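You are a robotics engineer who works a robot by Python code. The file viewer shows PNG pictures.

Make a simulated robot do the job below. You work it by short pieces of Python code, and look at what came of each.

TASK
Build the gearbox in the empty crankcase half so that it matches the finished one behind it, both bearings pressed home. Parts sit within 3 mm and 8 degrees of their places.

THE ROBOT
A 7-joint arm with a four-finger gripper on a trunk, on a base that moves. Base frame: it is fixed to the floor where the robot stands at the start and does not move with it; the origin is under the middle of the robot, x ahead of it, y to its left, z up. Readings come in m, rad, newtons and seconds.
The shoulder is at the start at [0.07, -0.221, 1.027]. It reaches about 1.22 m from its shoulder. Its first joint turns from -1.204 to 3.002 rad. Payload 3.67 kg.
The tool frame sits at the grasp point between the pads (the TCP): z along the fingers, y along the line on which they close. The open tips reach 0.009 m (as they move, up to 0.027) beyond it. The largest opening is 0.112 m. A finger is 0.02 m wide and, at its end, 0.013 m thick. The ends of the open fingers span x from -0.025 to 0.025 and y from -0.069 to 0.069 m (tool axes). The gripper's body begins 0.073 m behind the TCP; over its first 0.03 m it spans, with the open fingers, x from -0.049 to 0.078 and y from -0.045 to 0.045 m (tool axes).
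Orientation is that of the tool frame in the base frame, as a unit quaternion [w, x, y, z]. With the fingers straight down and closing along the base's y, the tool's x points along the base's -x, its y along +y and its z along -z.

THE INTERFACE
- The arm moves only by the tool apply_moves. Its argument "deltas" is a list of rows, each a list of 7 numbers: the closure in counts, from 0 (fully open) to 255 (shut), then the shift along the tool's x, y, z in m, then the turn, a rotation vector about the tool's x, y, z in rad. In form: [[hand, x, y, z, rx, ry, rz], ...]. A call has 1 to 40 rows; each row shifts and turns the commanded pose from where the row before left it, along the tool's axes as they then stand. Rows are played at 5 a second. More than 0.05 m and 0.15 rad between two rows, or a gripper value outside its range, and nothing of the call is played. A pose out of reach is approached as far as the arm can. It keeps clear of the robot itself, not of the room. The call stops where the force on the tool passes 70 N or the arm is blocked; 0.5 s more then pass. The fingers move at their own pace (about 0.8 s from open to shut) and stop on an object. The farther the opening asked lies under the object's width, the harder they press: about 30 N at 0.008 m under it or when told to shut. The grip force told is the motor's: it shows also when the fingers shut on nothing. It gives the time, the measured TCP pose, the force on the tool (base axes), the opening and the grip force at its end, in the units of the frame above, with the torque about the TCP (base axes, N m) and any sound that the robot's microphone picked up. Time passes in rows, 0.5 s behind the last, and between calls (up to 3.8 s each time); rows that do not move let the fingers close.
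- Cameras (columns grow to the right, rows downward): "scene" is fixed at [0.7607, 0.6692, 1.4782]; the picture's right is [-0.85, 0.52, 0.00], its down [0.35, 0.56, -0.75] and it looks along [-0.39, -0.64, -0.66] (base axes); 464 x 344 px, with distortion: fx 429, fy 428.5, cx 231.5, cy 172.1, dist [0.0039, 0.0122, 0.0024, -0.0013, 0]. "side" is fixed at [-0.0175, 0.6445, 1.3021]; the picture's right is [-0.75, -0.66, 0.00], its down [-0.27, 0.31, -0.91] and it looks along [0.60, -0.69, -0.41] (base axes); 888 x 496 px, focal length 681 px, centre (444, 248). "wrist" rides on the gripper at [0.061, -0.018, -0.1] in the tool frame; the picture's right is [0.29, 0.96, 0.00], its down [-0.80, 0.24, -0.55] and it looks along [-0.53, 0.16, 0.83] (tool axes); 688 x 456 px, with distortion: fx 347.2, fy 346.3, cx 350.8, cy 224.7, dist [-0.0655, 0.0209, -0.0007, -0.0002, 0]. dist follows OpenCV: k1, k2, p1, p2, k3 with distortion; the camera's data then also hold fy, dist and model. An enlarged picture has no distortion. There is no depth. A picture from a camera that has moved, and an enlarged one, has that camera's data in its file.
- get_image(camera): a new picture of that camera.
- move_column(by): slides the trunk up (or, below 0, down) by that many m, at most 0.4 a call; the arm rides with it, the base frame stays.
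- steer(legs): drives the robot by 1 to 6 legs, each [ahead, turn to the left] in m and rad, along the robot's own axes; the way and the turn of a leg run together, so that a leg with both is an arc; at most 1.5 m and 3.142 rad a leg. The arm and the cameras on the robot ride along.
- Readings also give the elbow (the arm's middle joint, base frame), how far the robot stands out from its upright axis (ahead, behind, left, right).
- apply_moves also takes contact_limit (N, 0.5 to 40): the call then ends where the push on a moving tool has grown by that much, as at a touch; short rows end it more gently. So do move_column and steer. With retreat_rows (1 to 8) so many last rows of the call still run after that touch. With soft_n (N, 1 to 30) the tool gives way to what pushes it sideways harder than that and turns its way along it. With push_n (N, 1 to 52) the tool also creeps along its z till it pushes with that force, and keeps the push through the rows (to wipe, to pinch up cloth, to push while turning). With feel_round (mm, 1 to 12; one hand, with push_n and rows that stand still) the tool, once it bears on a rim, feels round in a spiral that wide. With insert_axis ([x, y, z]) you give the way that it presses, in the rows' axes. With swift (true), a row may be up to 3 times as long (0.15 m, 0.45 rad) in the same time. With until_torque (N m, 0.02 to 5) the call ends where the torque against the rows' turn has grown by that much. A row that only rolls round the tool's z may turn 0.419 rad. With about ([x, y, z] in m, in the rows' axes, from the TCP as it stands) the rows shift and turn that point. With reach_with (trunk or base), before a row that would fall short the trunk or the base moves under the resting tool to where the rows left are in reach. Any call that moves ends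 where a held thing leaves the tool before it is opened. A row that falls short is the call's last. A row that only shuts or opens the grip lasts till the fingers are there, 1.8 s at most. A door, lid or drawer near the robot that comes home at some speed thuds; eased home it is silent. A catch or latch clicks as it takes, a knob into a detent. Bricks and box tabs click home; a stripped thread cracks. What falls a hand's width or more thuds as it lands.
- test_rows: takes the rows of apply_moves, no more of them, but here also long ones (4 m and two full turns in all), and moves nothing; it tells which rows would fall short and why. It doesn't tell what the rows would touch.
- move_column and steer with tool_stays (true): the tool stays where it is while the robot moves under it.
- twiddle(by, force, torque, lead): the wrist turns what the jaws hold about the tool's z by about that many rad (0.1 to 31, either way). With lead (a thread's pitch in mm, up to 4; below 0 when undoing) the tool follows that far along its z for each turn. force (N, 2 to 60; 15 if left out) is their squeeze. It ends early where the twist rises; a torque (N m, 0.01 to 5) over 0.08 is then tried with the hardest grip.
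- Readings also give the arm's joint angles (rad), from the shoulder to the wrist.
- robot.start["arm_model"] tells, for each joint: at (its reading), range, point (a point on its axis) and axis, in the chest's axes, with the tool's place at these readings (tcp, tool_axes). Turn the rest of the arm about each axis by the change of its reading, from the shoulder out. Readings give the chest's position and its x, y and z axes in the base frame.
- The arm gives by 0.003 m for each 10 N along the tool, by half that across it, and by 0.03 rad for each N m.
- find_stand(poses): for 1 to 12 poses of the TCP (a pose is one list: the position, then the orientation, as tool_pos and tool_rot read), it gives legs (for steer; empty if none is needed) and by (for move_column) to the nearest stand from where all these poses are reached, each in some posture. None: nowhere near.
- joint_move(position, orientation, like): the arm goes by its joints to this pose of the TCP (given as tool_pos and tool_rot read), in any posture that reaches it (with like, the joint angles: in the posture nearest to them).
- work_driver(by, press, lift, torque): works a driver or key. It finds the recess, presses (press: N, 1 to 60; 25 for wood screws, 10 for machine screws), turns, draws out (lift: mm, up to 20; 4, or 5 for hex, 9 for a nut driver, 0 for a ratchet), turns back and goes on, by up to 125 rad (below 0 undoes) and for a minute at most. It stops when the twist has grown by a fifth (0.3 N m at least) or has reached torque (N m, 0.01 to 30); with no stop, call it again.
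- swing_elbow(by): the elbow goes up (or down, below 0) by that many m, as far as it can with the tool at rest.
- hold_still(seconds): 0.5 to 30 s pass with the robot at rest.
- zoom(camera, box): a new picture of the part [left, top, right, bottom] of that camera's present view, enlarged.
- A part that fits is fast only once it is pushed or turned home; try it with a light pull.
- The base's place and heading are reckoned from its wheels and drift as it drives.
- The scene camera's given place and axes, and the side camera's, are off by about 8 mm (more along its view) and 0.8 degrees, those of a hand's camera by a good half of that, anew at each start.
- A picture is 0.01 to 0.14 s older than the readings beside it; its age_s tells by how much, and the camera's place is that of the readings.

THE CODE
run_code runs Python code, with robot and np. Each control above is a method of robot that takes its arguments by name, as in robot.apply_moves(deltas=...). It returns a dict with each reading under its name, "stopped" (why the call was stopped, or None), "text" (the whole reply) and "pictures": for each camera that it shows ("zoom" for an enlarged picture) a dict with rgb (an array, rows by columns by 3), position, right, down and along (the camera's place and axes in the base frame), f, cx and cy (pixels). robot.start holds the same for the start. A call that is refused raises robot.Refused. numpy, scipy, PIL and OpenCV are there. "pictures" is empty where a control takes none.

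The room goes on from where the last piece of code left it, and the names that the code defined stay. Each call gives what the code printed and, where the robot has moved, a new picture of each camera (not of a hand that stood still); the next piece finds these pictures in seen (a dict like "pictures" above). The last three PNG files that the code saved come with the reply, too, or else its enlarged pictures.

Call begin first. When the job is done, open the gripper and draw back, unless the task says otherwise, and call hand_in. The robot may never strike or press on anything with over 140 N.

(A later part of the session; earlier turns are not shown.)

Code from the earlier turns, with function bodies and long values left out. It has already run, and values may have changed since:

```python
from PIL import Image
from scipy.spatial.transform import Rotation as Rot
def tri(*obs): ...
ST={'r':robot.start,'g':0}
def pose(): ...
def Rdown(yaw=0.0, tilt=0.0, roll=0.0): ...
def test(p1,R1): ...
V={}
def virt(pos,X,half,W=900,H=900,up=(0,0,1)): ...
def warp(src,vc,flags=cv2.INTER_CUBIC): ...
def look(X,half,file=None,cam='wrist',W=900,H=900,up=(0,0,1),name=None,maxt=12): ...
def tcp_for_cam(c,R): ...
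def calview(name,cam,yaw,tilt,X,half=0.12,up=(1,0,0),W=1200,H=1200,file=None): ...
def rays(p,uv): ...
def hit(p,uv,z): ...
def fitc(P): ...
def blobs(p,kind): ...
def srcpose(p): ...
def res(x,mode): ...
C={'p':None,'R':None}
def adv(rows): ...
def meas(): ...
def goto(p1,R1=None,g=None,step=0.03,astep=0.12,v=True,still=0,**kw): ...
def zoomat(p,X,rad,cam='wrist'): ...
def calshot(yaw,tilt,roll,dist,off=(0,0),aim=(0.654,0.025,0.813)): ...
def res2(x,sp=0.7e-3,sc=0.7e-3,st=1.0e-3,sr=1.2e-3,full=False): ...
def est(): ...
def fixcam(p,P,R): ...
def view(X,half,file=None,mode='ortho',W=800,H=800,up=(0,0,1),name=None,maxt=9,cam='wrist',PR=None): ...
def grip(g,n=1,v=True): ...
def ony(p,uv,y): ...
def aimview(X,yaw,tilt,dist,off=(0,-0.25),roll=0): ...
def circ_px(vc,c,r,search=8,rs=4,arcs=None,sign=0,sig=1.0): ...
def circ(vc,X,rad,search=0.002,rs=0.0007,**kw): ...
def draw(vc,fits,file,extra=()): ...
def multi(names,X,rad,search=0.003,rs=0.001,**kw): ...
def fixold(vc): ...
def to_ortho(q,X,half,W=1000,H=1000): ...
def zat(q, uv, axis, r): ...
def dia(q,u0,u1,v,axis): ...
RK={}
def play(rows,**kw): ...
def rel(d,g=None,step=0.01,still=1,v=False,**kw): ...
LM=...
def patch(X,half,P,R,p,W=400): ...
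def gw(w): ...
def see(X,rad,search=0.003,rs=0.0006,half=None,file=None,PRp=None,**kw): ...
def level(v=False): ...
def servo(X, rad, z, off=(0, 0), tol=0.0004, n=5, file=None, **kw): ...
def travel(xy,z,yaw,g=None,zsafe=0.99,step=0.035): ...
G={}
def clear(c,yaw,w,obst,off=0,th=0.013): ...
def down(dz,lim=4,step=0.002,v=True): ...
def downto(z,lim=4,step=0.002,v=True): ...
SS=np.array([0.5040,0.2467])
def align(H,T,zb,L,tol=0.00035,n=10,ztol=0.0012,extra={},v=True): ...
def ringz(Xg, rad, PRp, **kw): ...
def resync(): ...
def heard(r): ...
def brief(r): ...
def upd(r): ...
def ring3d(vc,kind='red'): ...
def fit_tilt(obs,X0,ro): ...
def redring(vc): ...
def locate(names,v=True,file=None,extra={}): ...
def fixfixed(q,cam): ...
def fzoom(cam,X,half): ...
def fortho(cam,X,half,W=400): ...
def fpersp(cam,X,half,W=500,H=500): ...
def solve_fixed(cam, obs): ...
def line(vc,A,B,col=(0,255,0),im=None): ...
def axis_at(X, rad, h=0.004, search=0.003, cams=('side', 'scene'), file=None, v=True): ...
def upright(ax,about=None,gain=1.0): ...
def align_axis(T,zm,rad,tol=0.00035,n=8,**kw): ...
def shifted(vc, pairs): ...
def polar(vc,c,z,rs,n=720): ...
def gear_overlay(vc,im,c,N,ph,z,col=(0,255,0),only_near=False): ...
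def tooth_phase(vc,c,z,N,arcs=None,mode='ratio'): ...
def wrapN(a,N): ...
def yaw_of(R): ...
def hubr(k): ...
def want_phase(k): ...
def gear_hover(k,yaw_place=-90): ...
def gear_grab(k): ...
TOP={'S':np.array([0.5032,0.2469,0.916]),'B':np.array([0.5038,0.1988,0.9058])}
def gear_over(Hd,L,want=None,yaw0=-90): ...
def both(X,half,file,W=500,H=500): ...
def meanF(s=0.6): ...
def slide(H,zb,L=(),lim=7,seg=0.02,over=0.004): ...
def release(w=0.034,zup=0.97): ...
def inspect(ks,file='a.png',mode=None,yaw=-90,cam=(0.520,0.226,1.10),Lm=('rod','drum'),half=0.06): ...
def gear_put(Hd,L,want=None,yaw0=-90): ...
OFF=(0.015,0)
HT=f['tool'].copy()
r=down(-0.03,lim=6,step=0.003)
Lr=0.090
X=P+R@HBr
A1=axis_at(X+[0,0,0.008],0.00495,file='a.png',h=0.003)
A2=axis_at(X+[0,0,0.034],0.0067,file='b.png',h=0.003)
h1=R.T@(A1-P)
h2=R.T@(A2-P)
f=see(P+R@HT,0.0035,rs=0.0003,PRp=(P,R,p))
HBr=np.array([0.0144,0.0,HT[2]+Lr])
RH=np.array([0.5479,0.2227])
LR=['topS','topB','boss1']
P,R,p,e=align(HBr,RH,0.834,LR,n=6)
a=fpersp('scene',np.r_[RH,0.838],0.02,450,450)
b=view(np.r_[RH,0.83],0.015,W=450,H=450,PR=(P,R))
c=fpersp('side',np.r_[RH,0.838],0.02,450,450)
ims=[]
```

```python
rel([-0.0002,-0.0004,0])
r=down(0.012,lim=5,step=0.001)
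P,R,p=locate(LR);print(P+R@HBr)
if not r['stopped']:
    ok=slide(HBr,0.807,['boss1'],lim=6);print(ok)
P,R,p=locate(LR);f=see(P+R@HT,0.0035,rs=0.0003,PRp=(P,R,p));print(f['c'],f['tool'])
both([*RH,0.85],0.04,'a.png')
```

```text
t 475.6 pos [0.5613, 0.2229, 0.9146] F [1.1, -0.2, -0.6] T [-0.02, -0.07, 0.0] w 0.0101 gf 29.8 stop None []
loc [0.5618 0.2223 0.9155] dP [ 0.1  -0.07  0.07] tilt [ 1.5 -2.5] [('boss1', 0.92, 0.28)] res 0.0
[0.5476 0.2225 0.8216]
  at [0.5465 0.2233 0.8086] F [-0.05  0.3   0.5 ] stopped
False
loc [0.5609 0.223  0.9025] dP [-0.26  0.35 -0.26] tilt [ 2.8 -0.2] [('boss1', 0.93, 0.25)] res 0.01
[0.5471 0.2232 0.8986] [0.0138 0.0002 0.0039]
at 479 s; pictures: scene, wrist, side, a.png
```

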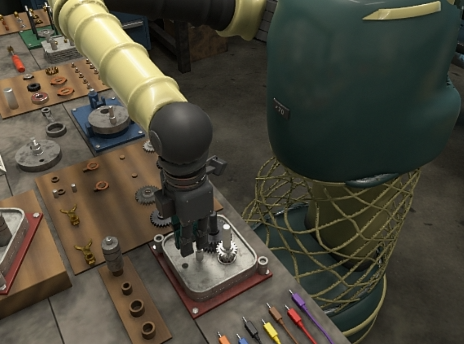

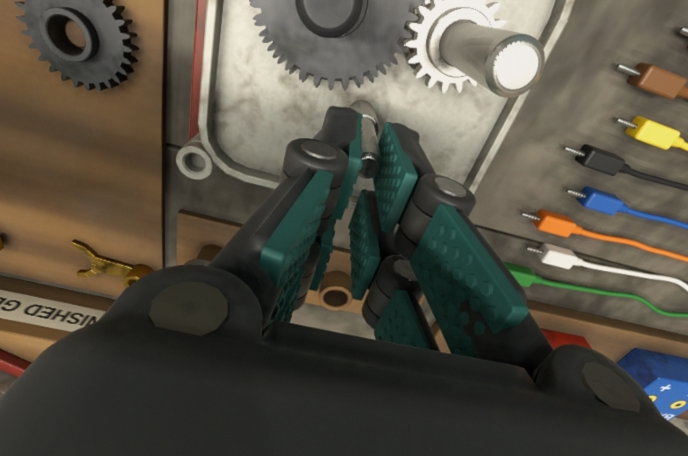

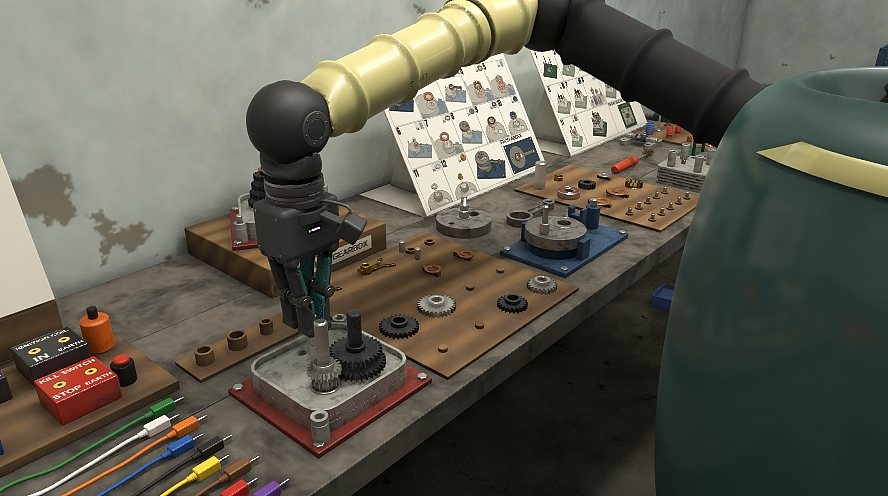

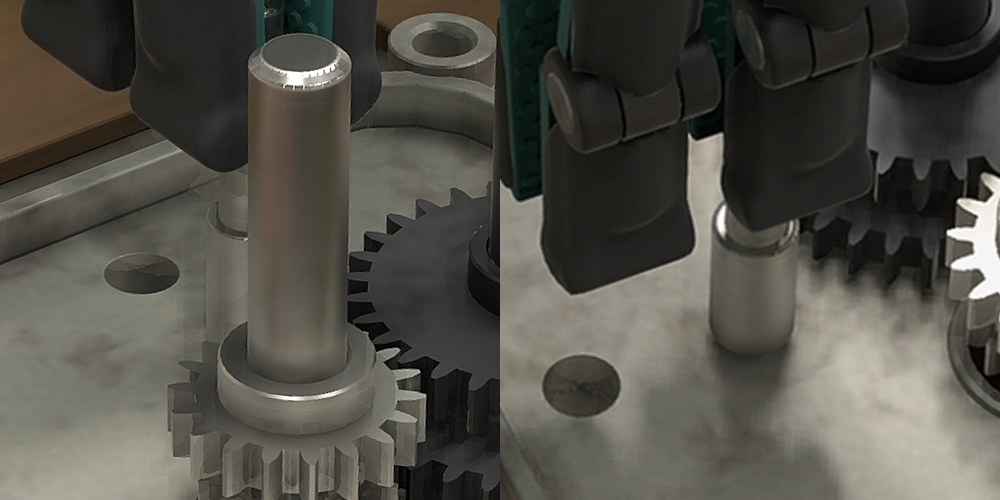

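```python
release(0.024,0.96)
grip(gw(0.07),2,v=False)
P,R,p=locate(['drum','boss1','topS','topB'])
f1=see([*RH,0.898],0.0035,rs=0.0003,PRp=(P,R,p),file='b.png');print(f1['c'],f1['r'],f1['fr'])
vc=view([*RH,0.85],0.04,'c.png',mode='persp',W=600,H=600,PR=(P,R))
goto(C['p']+[0,0,0.03],v=False);travel(C['p'][:2],0.99,-90)
vc=inspect(['B2','S2'],Lm=('drum',))
P,R,p=vc['P'],vc['R'],est()[2]
f2=see([*RH,0.898],0.0035,rs=0.0003,PRp=(P,R,p));print(f2['c'],f2['r'],f2['fr'])
print(tri((f1['vc'],f1['px'][:2]),(f2['vc'],f2['px'][:2])))
```

```text
loc [0.5623 0.223  0.9591] dP [-0.11 -0.08 -0.04] tilt [3.1 0.2] [('drum', 0.95, 0.39)] res 0.0
[0.5479 0.2227 0.898 ] 0.003579662946196584 0.8611111111111112
loc [0.5364 0.1959 0.9831] dP [0.91 0.8  0.28] tilt [260.    2.1] [('drum', 1.0, 0.22), ('boss1', 0.95, 0.29)] res 0.07
top S [0.5035 0.2468 0.916 ] 5.16 0.88
top B [0.5037 0.1982 0.9058] 6.17 0.81
[0.5475 0.2225 0.898 ] 0.0032186470902139906 0.8611111111111112
(array([0.5472, 0.2225, 0.9006]), [8.776448020163594e-05, 8.776448020155972e-05])
at 490 s; pictures: scene, wrist, side, b.png, c.png, a.png
```

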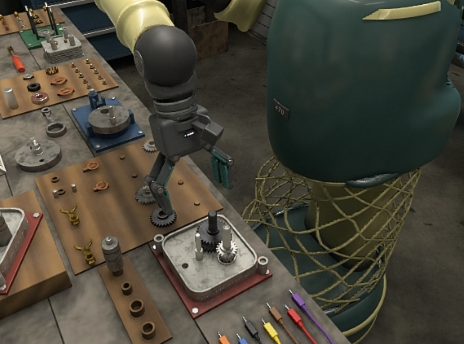

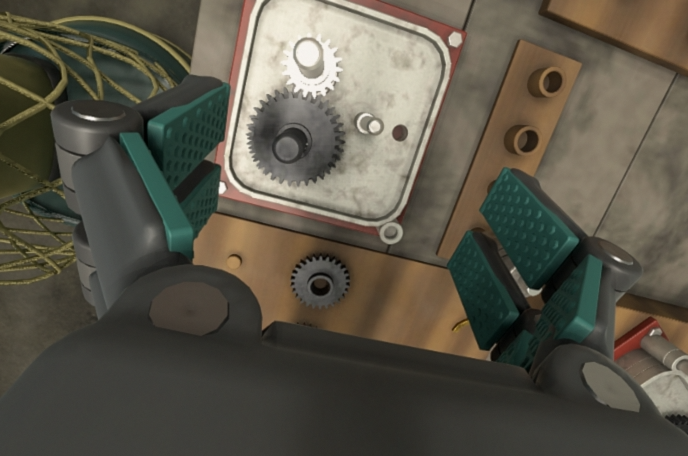

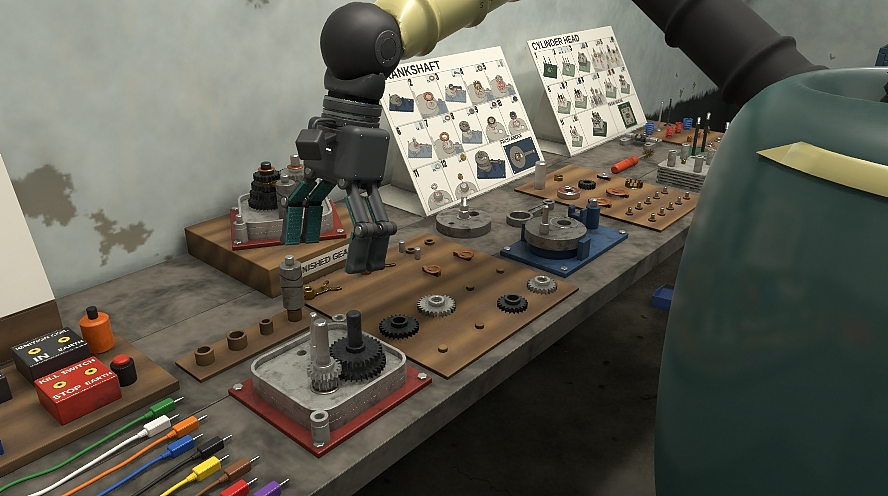

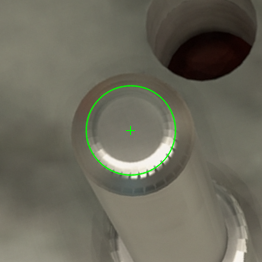

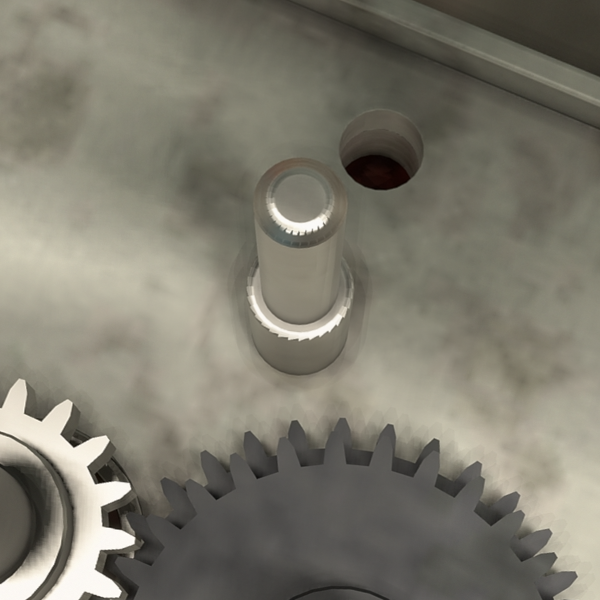

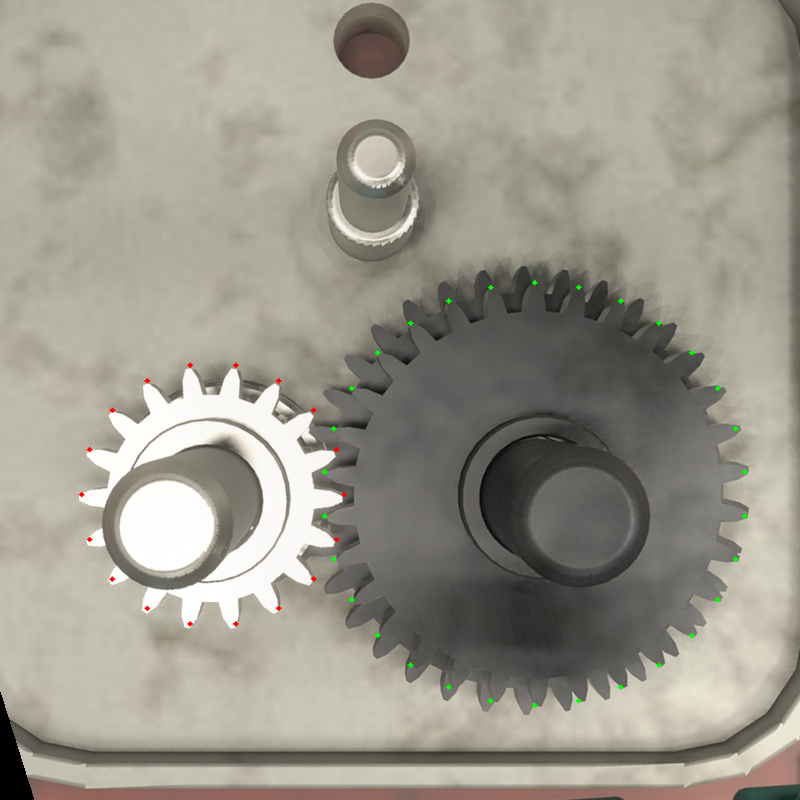

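```python
TOP['R']=np.array([0.5476,0.2226,0.898]);LM['topR']=(TOP['R'],0.0034)
q=fixold(V['b0v']);print(hit(q,[(95,185),(587,212)],0.821),hit(q,[(320,134),(320,263),(777,161),(777,284)],0.812))
FK={'A':hit(q,[(95,185)],0.821)[0],'B':hit(q,[(587,212)],0.821)[0]}
goto(C['p']+[0,0,0.005],Rdown(-90),v=False)
travel([0.66,0.02],1.0,-180,g=gw(0.06),zsafe=1.0)
test([FK['B'][0],FK['B'][1],0.84],Rdown(-270))
travel(FK['B'][:2]+[0,-0.0],0.90,-270,zsafe=1.0)
print(ST['r']['joint angles'])
vc=view(FK['B']+[0,-0.022,-0.009],0.042,'a.png',W=840,H=560,name='forkB')
```

```text
[[ 0.7175  0.1001  0.821 ]
 [ 0.7135 -0.0118  0.821 ]] [[ 0.7319  0.0505  0.812 ]
 [ 0.7015  0.0505  0.812 ]
 [ 0.7282 -0.061   0.812 ]
 [ 0.6978 -0.061   0.812 ]]
every row is in reach
[2.421, 0.168, 0.595, 1.794, 2.491, 0.89, 2.398]
at 500 s; pictures: scene, wrist, side, a.png
```

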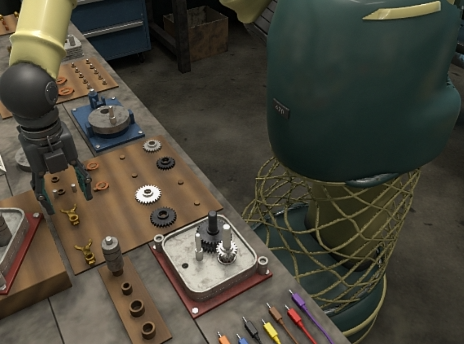

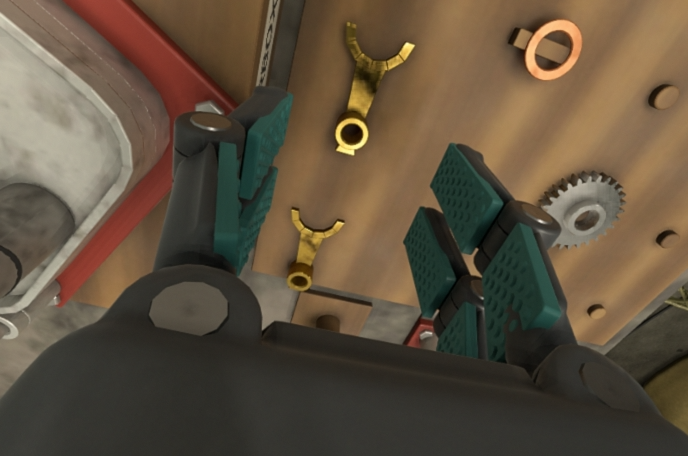

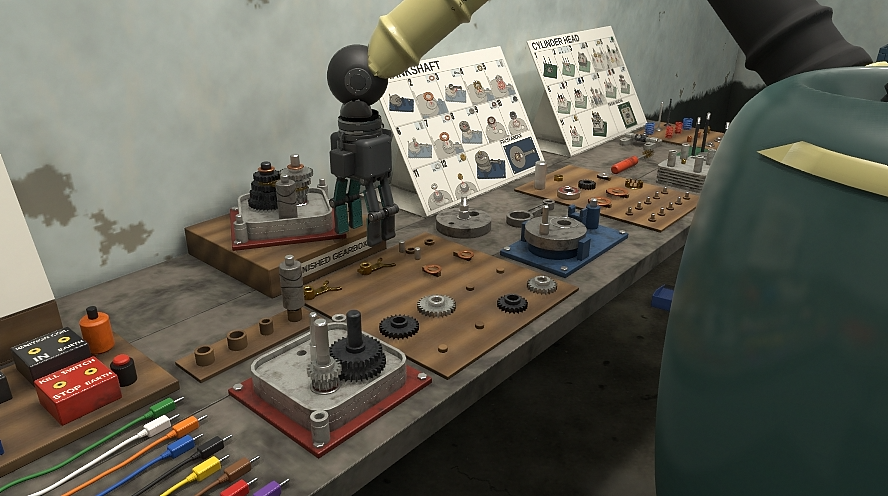

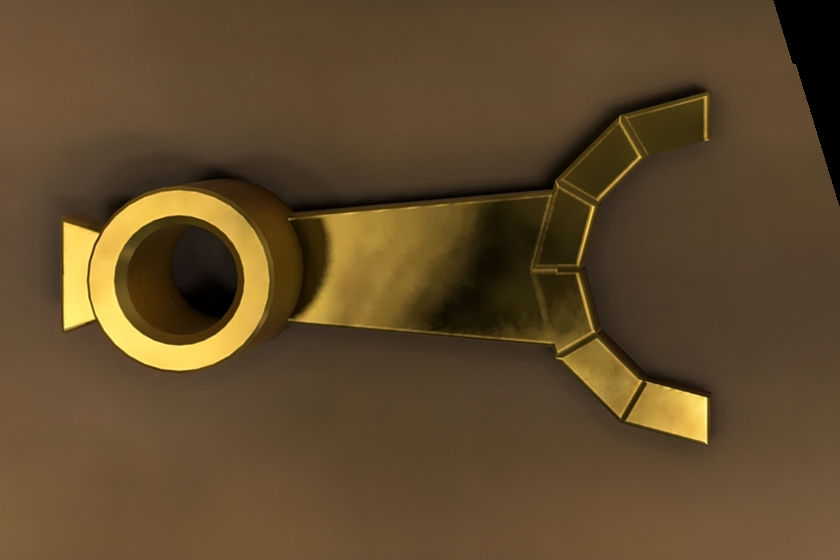

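```python
def fork_pick(k):
    grip(gw(0.028),3,v=False)
    f=servo(FK[k],0.0085,0.862,tol=0.0006,rs=0.0004,file='b.png');FK[k]=f['c']
    r=downto(0.8415);assert not r['stopped']
    f=servo(FK[k],0.0085,0.8415,tol=0.0006,rs=0.0004,n=4)
    r=grip(gw(0.002),3)
    f=see(FK[k],0.0085,rs=0.0004);print('gripped',f['tool'],f['r'],f['fr']);HT=f['tool'].copy()
    rel([0,0,0.02],step=0.004,v=True)
    P,R,p=est();f=see(P+R@HT,0.0085,rs=0.0004,PRp=(P,R,p));print('lifted',f['tool'],f['r'],f['fr']);HT=f['tool'].copy()
    vc=view(P+R@(HT+[0.022,0,0.009]),0.042,'a.png',W=840,H=560,PR=(P,R))
    return HT,vc
HTf,vf=fork_pick('B')
```

```text
servo [ 0.7146 -0.0129  0.821 ] r 8.58 fr 0.91 err [  0.77   0.74 -35.41]
 servo [ 0.715  -0.0126  0.821 ] r 8.67 fr 0.85 err [ 0.7   0.55 -2.07]
 servo [ 0.714  -0.0133  0.821 ] r 8.93 fr 0.92 err [-1.15 -0.64  1.06]
 servo [ 0.7149 -0.0122  0.821 ] r 8.63 fr 0.79 err [-0.15  0.09 -0.56]
t 505.8 pos [0.712, -0.0123, 0.8404] F [-0.6, -0.9, 0.8] T [-0.01, 0.0, 0.01] w 0.0278 gf 0.0 stop None []
 servo [ 0.714  -0.0134  0.821 ] r 8.87 fr 0.88 err [ 1.6  -0.78  1.83]
 servo [ 0.7147 -0.0125  0.821 ] r 8.93 fr 0.88 err [-0.22  0.8  -0.81]
 servo [ 0.7149 -0.0136  0.821 ] r 8.87 fr 0.86 err [ 0.6   0.03 -0.3 ]
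t 508.1 pos [0.7147, -0.014, 0.8427] F [0.4, 0.3, 0.4] T [0.01, -0.02, -0.02] w 0.0141 gf 29.5 stop None []
gripped [ 0.     -0.0002  0.0213] 0.008601319087696516 0.6833333333333333
t 509.8 pos [0.7149, -0.0123, 0.862] F [-1.0, 0.8, -0.7] T [0.03, 0.0, -0.02] w 0.0141 gf 29.6 stop None []
lifted [ 0.0004 -0.0002  0.0213] 0.008788026831321903 0.5777777777777777
at 510 s; pictures: scene, wrist, side, b.png, a.png
```

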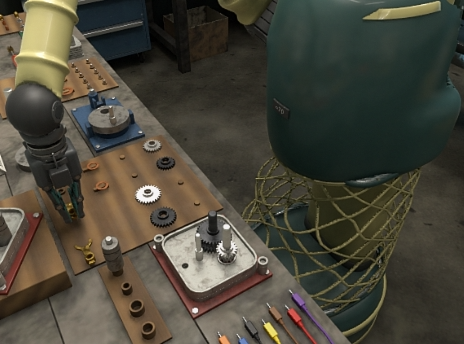

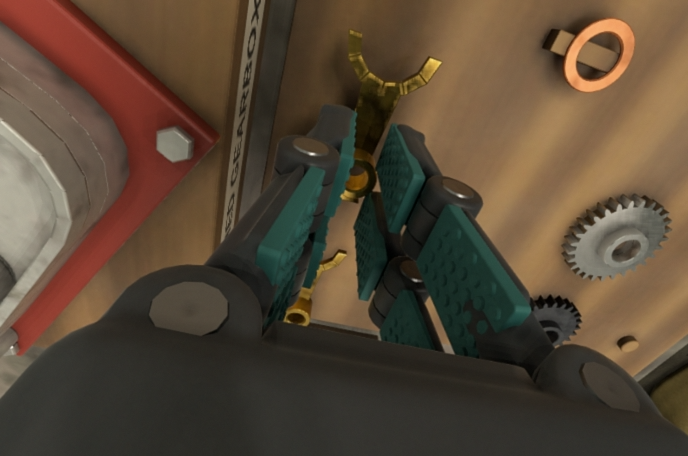

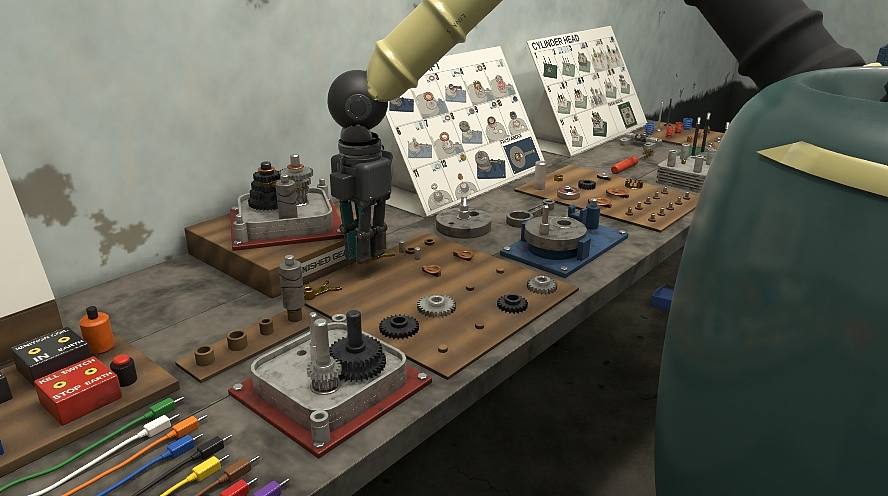

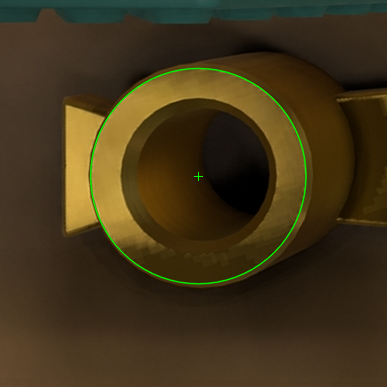

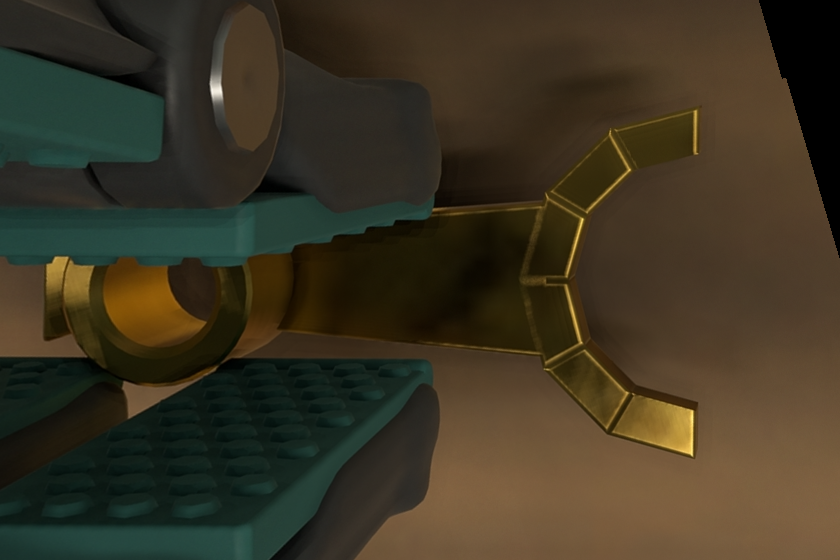

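```python
def fork_dir(vc,HT,a,b):
    m=hit(vc,[a,b],vc['X'][2]);mt=(vc['R'].T@(m-vc['P']).T).T;mid=mt.mean(0)
    d=mid-HT;print('mouth',mid,'gap',np.linalg.norm(mt[0]-mt[1]),'len',np.hypot(d[0],d[1]),'angle in hand',np.degrees(np.arctan2(d[1],d[0])))
    return mid
HTf=np.array([0.0002,-0.0002,0.0213])
Mf=fork_dir(vf,HTf,(697,154),(696,409));HBf=HTf+[0,0,0.015]
def fork_yaw(Mf,HT,target):
    d=np.array(target[:2])-RH;a=np.arctan2(d[1],d[0]);v=Rdown(0)@(Mf-HT)
    return np.degrees((a-np.arctan2(v[1],v[0])+np.pi)%(2*np.pi)-np.pi)
yw=fork_yaw(Mf,HTf,SS+[-0.0002,0]);print(yw)
goto([C['p'][0]-0.03,C['p'][1],0.99],v=False)
travel([0.60,0.10],0.99,-150,zsafe=0.99)
travel(TOP['R'],0.975,yw,zsafe=0.99)
LF=['topS','topB','boss2','boss1']
P,R,p,e=align(HBf,TOP['R'],0.922,LF,tol=0.001,n=3)
P,R,p,e=align(HBf,TOP['R'],0.9015,LF,tol=0.0004,n=8)
print('mouth at',P+R@Mf)
vc=view(P+R@(HTf+[0.028,0,0.009]),0.042,'a.png',W=800,H=800,PR=(P,R))
both(TOP['R'],0.04,'b.png')
```

```text
mouth [ 0.0501 -0.0001  0.0302] gap 0.025500196077677503 len 0.049907424950002575 angle in hand 0.09990966370322586
-28.45590454480797
loc [0.5477 0.2217 0.9731] dP [-0.3   0.62 -0.14] tilt [-2.2 -3.4] [('topB', 0.98, 0.32)] res 0.01
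  align err [  0.03   1.01 -14.77]
  align err [ 1.06  0.79 -1.66]
  align err [-0.13 -0.07  0.91]
loc [0.5479 0.2228 0.9574] dP [-0.48  0.21 -0.09] tilt [-2.  -2.9] [('topB', 0.97, 0.28)] res 0.01
  align err [ -0.13  -0.07 -19.59]
  align err [-0.65 -0.77  2.73]
  align err [-0.36 -0.26 -2.11]
  align err [-0.61  0.46  1.51]
  align err [ 0.26 -0.66 -1.66]
  align err [0.38 0.4  0.67]
  align err [0.39 0.17 0.54]
  align err [0.35 0.18 0.54]
mouth at [0.5034 0.2463 0.9069]
at 527 s; pictures: scene, wrist, side, a.png, b.png
```

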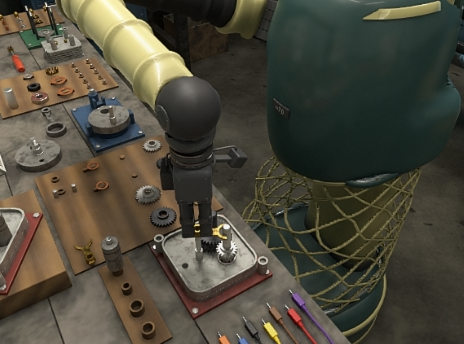

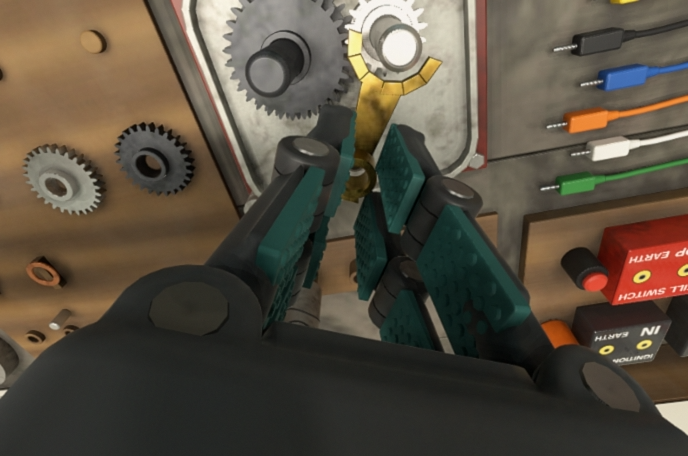

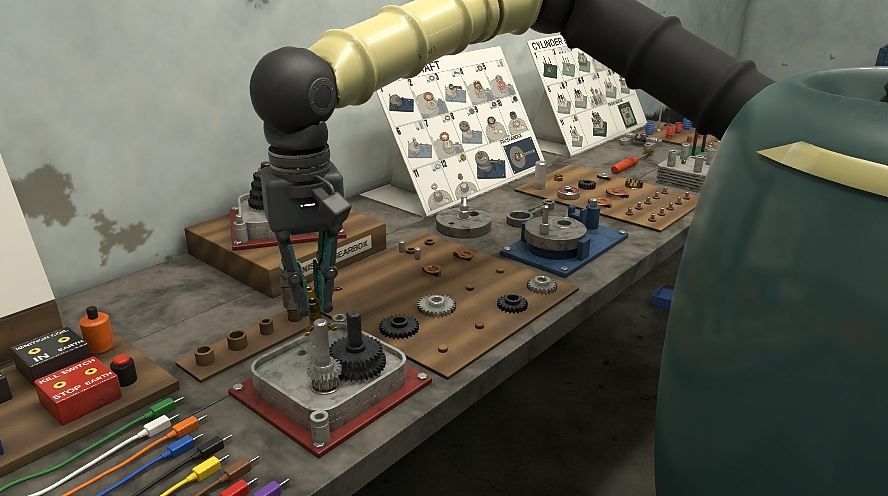

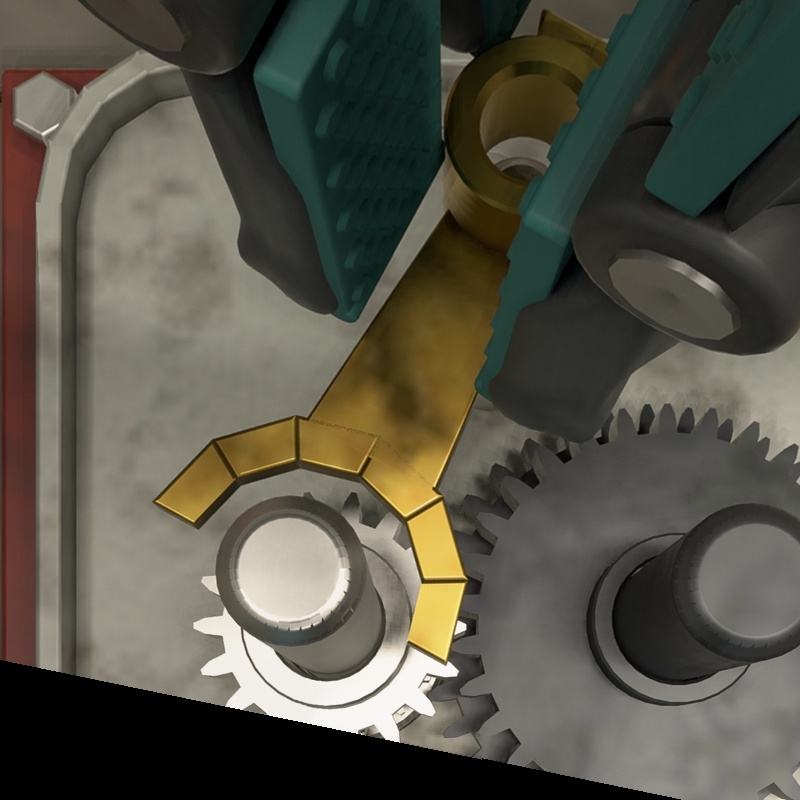

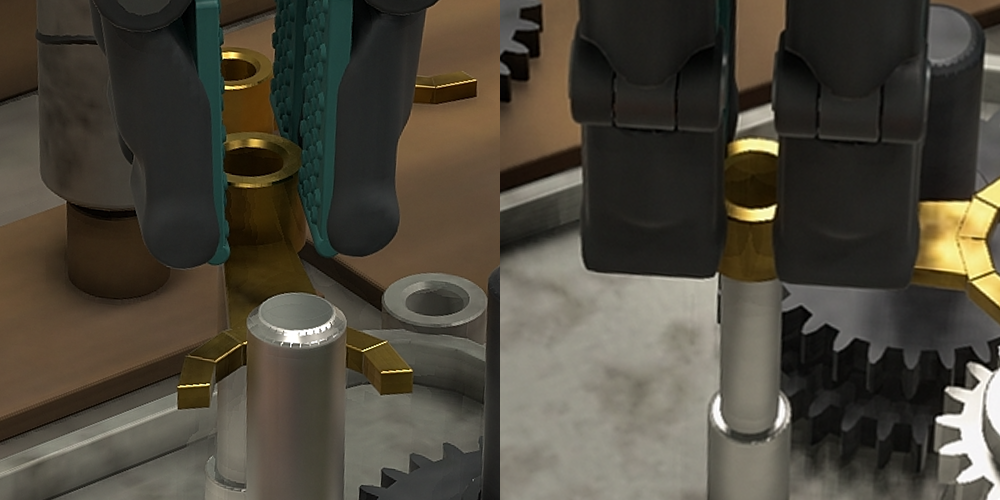

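```python
r=down(0.014,lim=5,step=0.0012)
assert not r['stopped']
P,R,p=locate(['topB']);X=P+R@HBf;print(X)
r=down(X[2]-0.8655,lim=5,step=0.002)
P,R,p=locate(['topB']);print(P+R@HBf,'mouth',P+R@Mf,meanF())
def mouth_check(zh,T,P,R,file='a.png'):
    vc=view([T[0]+0.004,T[1],zh],0.024,None,W=720,H=720,PR=(P,R))
    f=circ(vc,[*T,zh],0.01155,search=0.002,rs=0.0003);M_=P+R@Mf
    print('hub',f['c'],round(f['r']*1e3,2),round(f['fr'],2),'mouth-hub in tool axes',np.round(R.T@(M_-f['c'])*1e3,2))
    draw(vc,[f],file,[(M_,0.0127,(255,0,0))]);return R.T@(M_-f['c'])
d=mouth_check(0.8638,SS,P,R)
```

```text
t 529.3 pos [0.5478, 0.2213, 0.9226] F [-0.1, -0.6, -0.5] T [0.03, -0.03, 0.0] w 0.0141 gf 29.6 stop None []
loc [0.5477 0.2222 0.9224] dP [-0.21  0.25 -0.1 ] tilt [-1.6 -2.4] [('topB', 1.0, 0.37)] res 0.0
[0.5475 0.2221 0.8861]
t 531.8 pos [0.5478, 0.2211, 0.9025] F [-0.2, 0.8, -1.1] T [-0.01, 0.0, -0.01] w 0.0141 gf 30.5 stop None []
loc [0.5475 0.2216 0.9023] dP [-0.77  0.45 -0.25] tilt [-2.7 -1.1] [('topB', 1.0, 0.48)] res 0.01
[0.5472 0.2214 0.866 ] mouth [0.5034 0.2454 0.872 ] [-0.11  0.21 -0.17]
hub [0.504  0.246  0.8638] 11.65 0.69 mouth-hub in tool axes [ 0.16 -0.84 -8.2 ]
at 532 s; pictures: scene, wrist, side, a.png
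```

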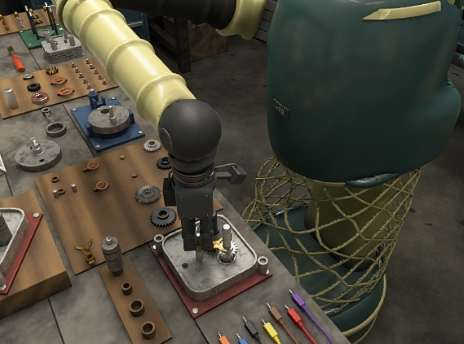

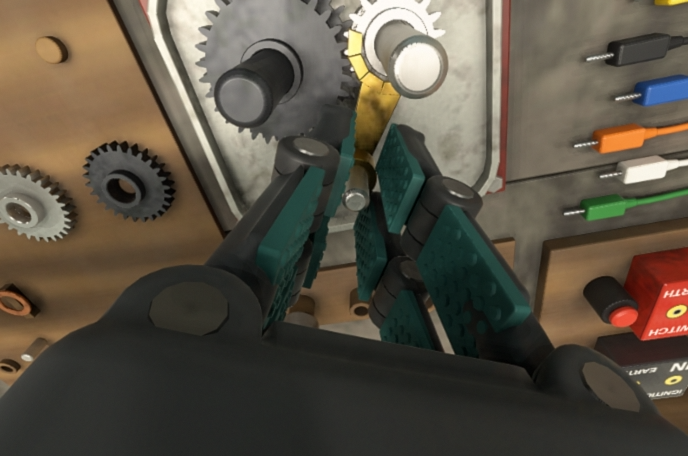

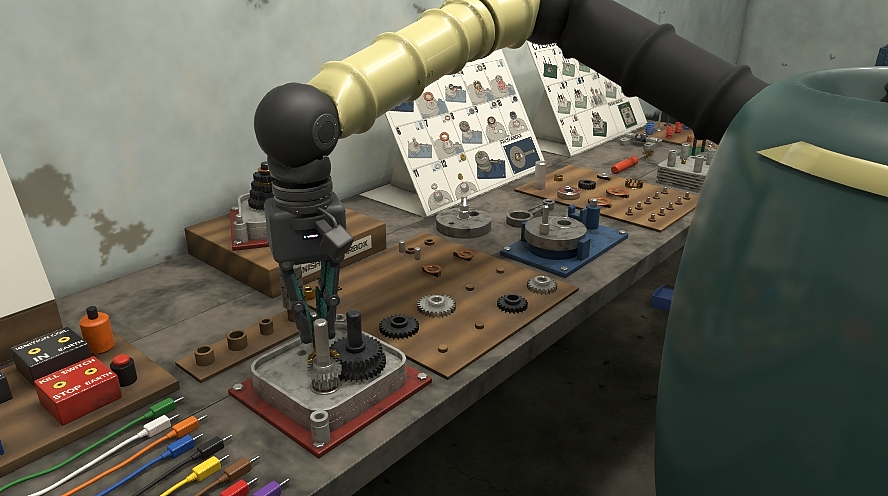

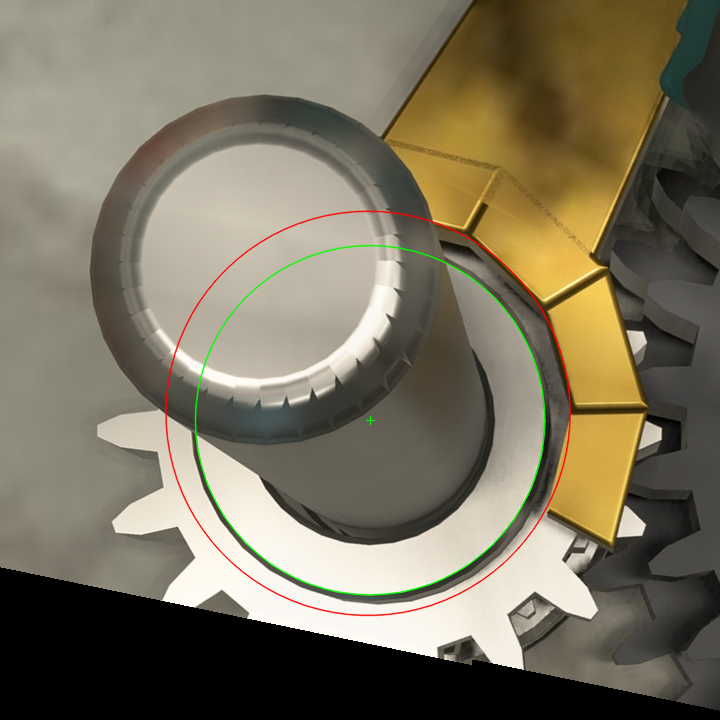

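```python
def mouth_fix(zh,T,L,n=5):
    for i in range(n):
        P,R,p=locate(L,v=False);d=mouth_check(zh,T,P,R)
        if abs(d[1])<0.00035 and d[0]<0.0004 or i==n-1: break
        F=meanF();print('F',F)
        if i==0: rel(-R@np.array([max(0,d[0]),d[1],0])*0.8)
        else: goto(C['p'],C['R']@Rot.from_euler('z',-d[1]/0.05*0.8).as_matrix(),v=False,still=1)
    return P,R
P,R=mouth_fix(0.8638,SS,['topB'])
r=down(0.012,lim=4,step=0.001)
P,R,p=locate(['topB']);print(P+R@HBf,meanF())
d=mouth_check(0.8638,SS,P,R)
both([0.525,0.235,0.865],0.04,'b.png')
```

```text
hub [0.5035 0.2463 0.8638] 11.51 0.69 mouth-hub in tool axes [ 0.06 -0.6  -6.54]
F [ 0.1   0.23 -0.54]
hub [0.5035 0.2464 0.8638] 11.53 0.67 mouth-hub in tool axes [-0.26  0.18 -6.29]
t 536.6 pos [0.5477, 0.2226, 0.8932] F [0.2, 0.2, 0.6] T [-0.02, -0.01, 0.0] w 0.0141 gf 30.2 stop stopped in row 12: the force on the tool changed by as much as was asked; the commanded pose now lies on the row's line, as far along as the tool got []
loc [0.5478 0.2227 0.8937] dP [-0.52  0.09 -0.12] tilt [-1.5 -2.2] [('topB', 1.0, 0.49)] res 0.01
[0.5476 0.2225 0.8574] [ 0.12 -0.13  0.86]
hub [0.5043 0.2466 0.8638] 11.56 0.73 mouth-hub in tool axes [ 0.4  -0.35  0.4 ]
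at 537 s; pictures: scene, wrist, side, a.png, b.png
```

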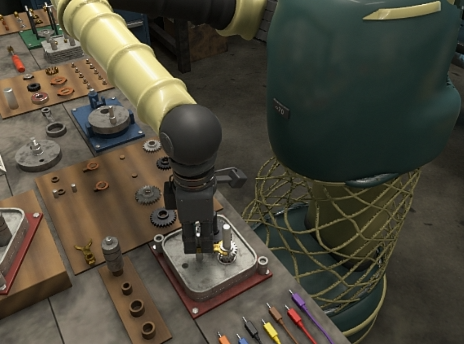

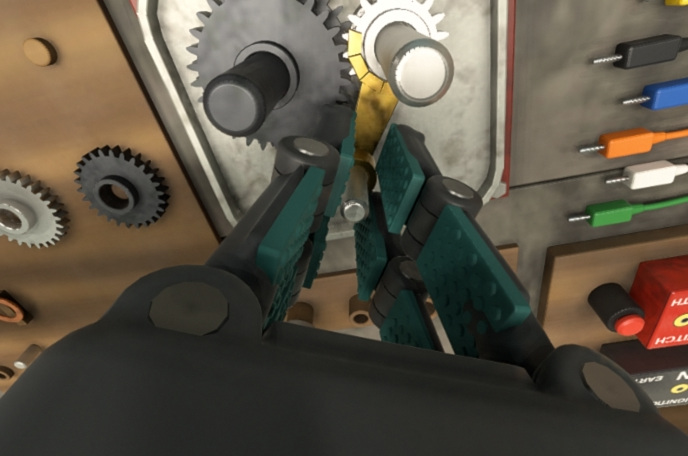

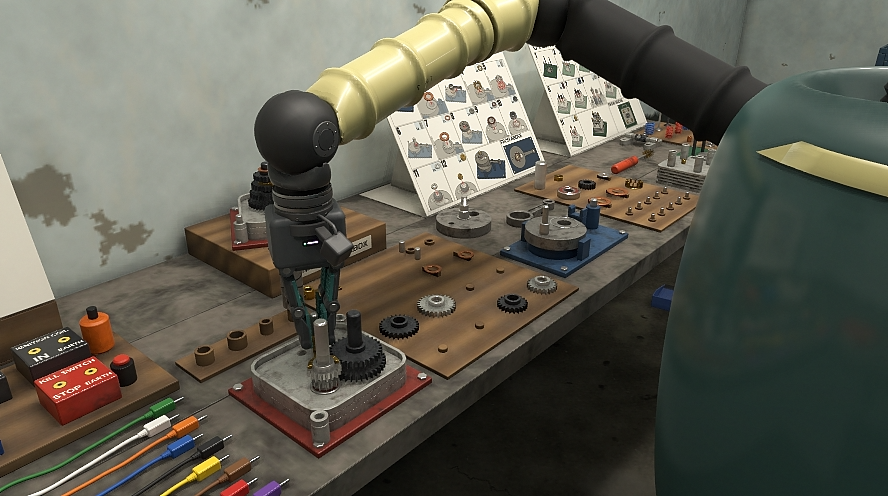

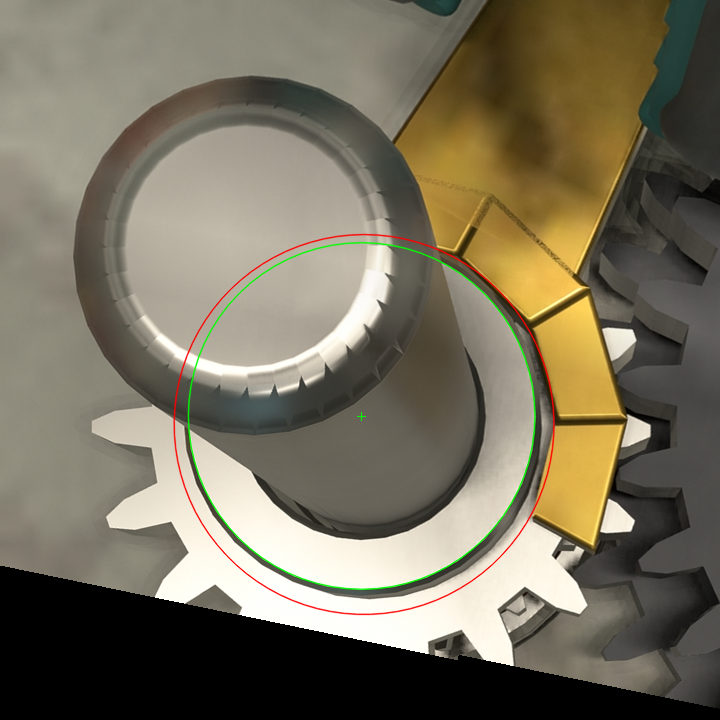

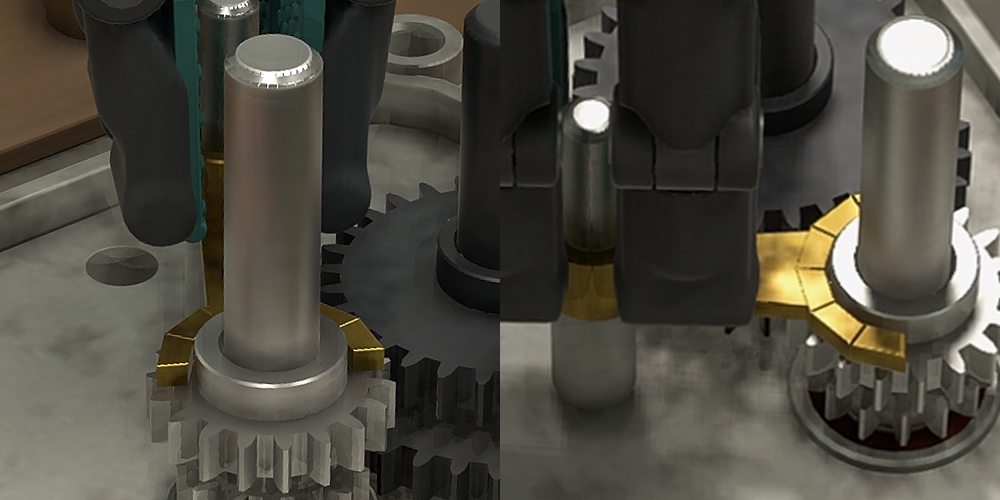

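```python
release(0.023,0.975)
G['B3']=np.array([0.5540,0.0742,0.821])
f=gear_hover('B3')
Hd=gear_grab('B3')
ok=gear_put(Hd,['topS','topR','drum']);print(ok)
if ok:
    release(0.030);vc=inspect(['B3'],Lm=('drum',))
```

```text
servo [0.554  0.0739 0.821 ] r 11.56 fr 0.98 err [ -0.4   -0.95 -12.5 ]
 servo [0.5546 0.0738 0.821 ] r 11.57 fr 0.99 err [0.37 0.66 0.45]
 servo [0.5545 0.0741 0.821 ] r 11.55 fr 0.97 err [0.72 0.61 0.61]
 servo [0.5535 0.0746 0.821 ] r 11.55 fr 0.99 err [ 0.25 -0.27 -0.26]
t 549.8 pos [0.5543, 0.0726, 0.842] F [-1.7, -1.4, 3.4] T [0.0, 0.05, 0.07] w 0.0363 gf 0.3 stop None []
before [ 0.0009 -0.0002  0.0204] 0.011538291139821043 0.9111111111111111
t 551.0 pos [0.5545, 0.0725, 0.8423] F [-0.7, -0.2, 3.0] T [-0.03, 0.05, 0.02] w 0.0223 gf 29.5 stop None []
gripped [ 0.001  -0.0001  0.0207] 0.011804659066502804 0.7
t 552.2 pos [0.5546, 0.0724, 0.8528] F [-0.2, 0.1, -1.8] T [-0.02, 0.01, 0.04] w 0.0223 gf 30.2 stop None []
lifted [ 0.0007 -0.0001  0.0207] 0.0115505662559164 0.6611111111111111
phase off the board value, deg 1.21
in hand [ 0.0006 -0.      0.0207] 0.01154360359651796 0.6833333333333333 yaw -91.12485146171043
loc [0.5027 0.1971 0.9538] dP [-0.71  0.41 -0.04] tilt [-1.9 -3.2] [('topR', 1.0, 0.33), ('drum', 1.0, 0.24)] res 0.1
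  align err [ 1.03  0.4  -8.77]
  align err [0.35 1.05 0.08]
  align err [-0.05  0.44  0.31]
phase err deg -0.22
t 559.8 pos [0.5045, 0.1976, 0.9317] F [-1.4, -0.3, -1.7] T [0.01, 0.05, 0.0] w 0.0223 gf 30.2 stop None []
  at [0.504  0.1986 0.8756] F [ 0.8  -0.18 -0.68] 
  at [0.5039 0.1987 0.8642] F [-0.07  0.87  0.6 ] stopped
True
loc [0.5393 0.1976 0.9849] dP [0.21 0.3  0.47] tilt [258.6   1.5] [('drum', 1.0, 0.24), ('boss1', 0.93, 0.25)] res 0.04
top S [0.5031 0.2466 0.916 ] 5.5 0.88
top B [0.5037 0.1982 0.9058] 6.16 0.84
at 570 s; pictures: scene, wrist, side, b.png, a.png
```

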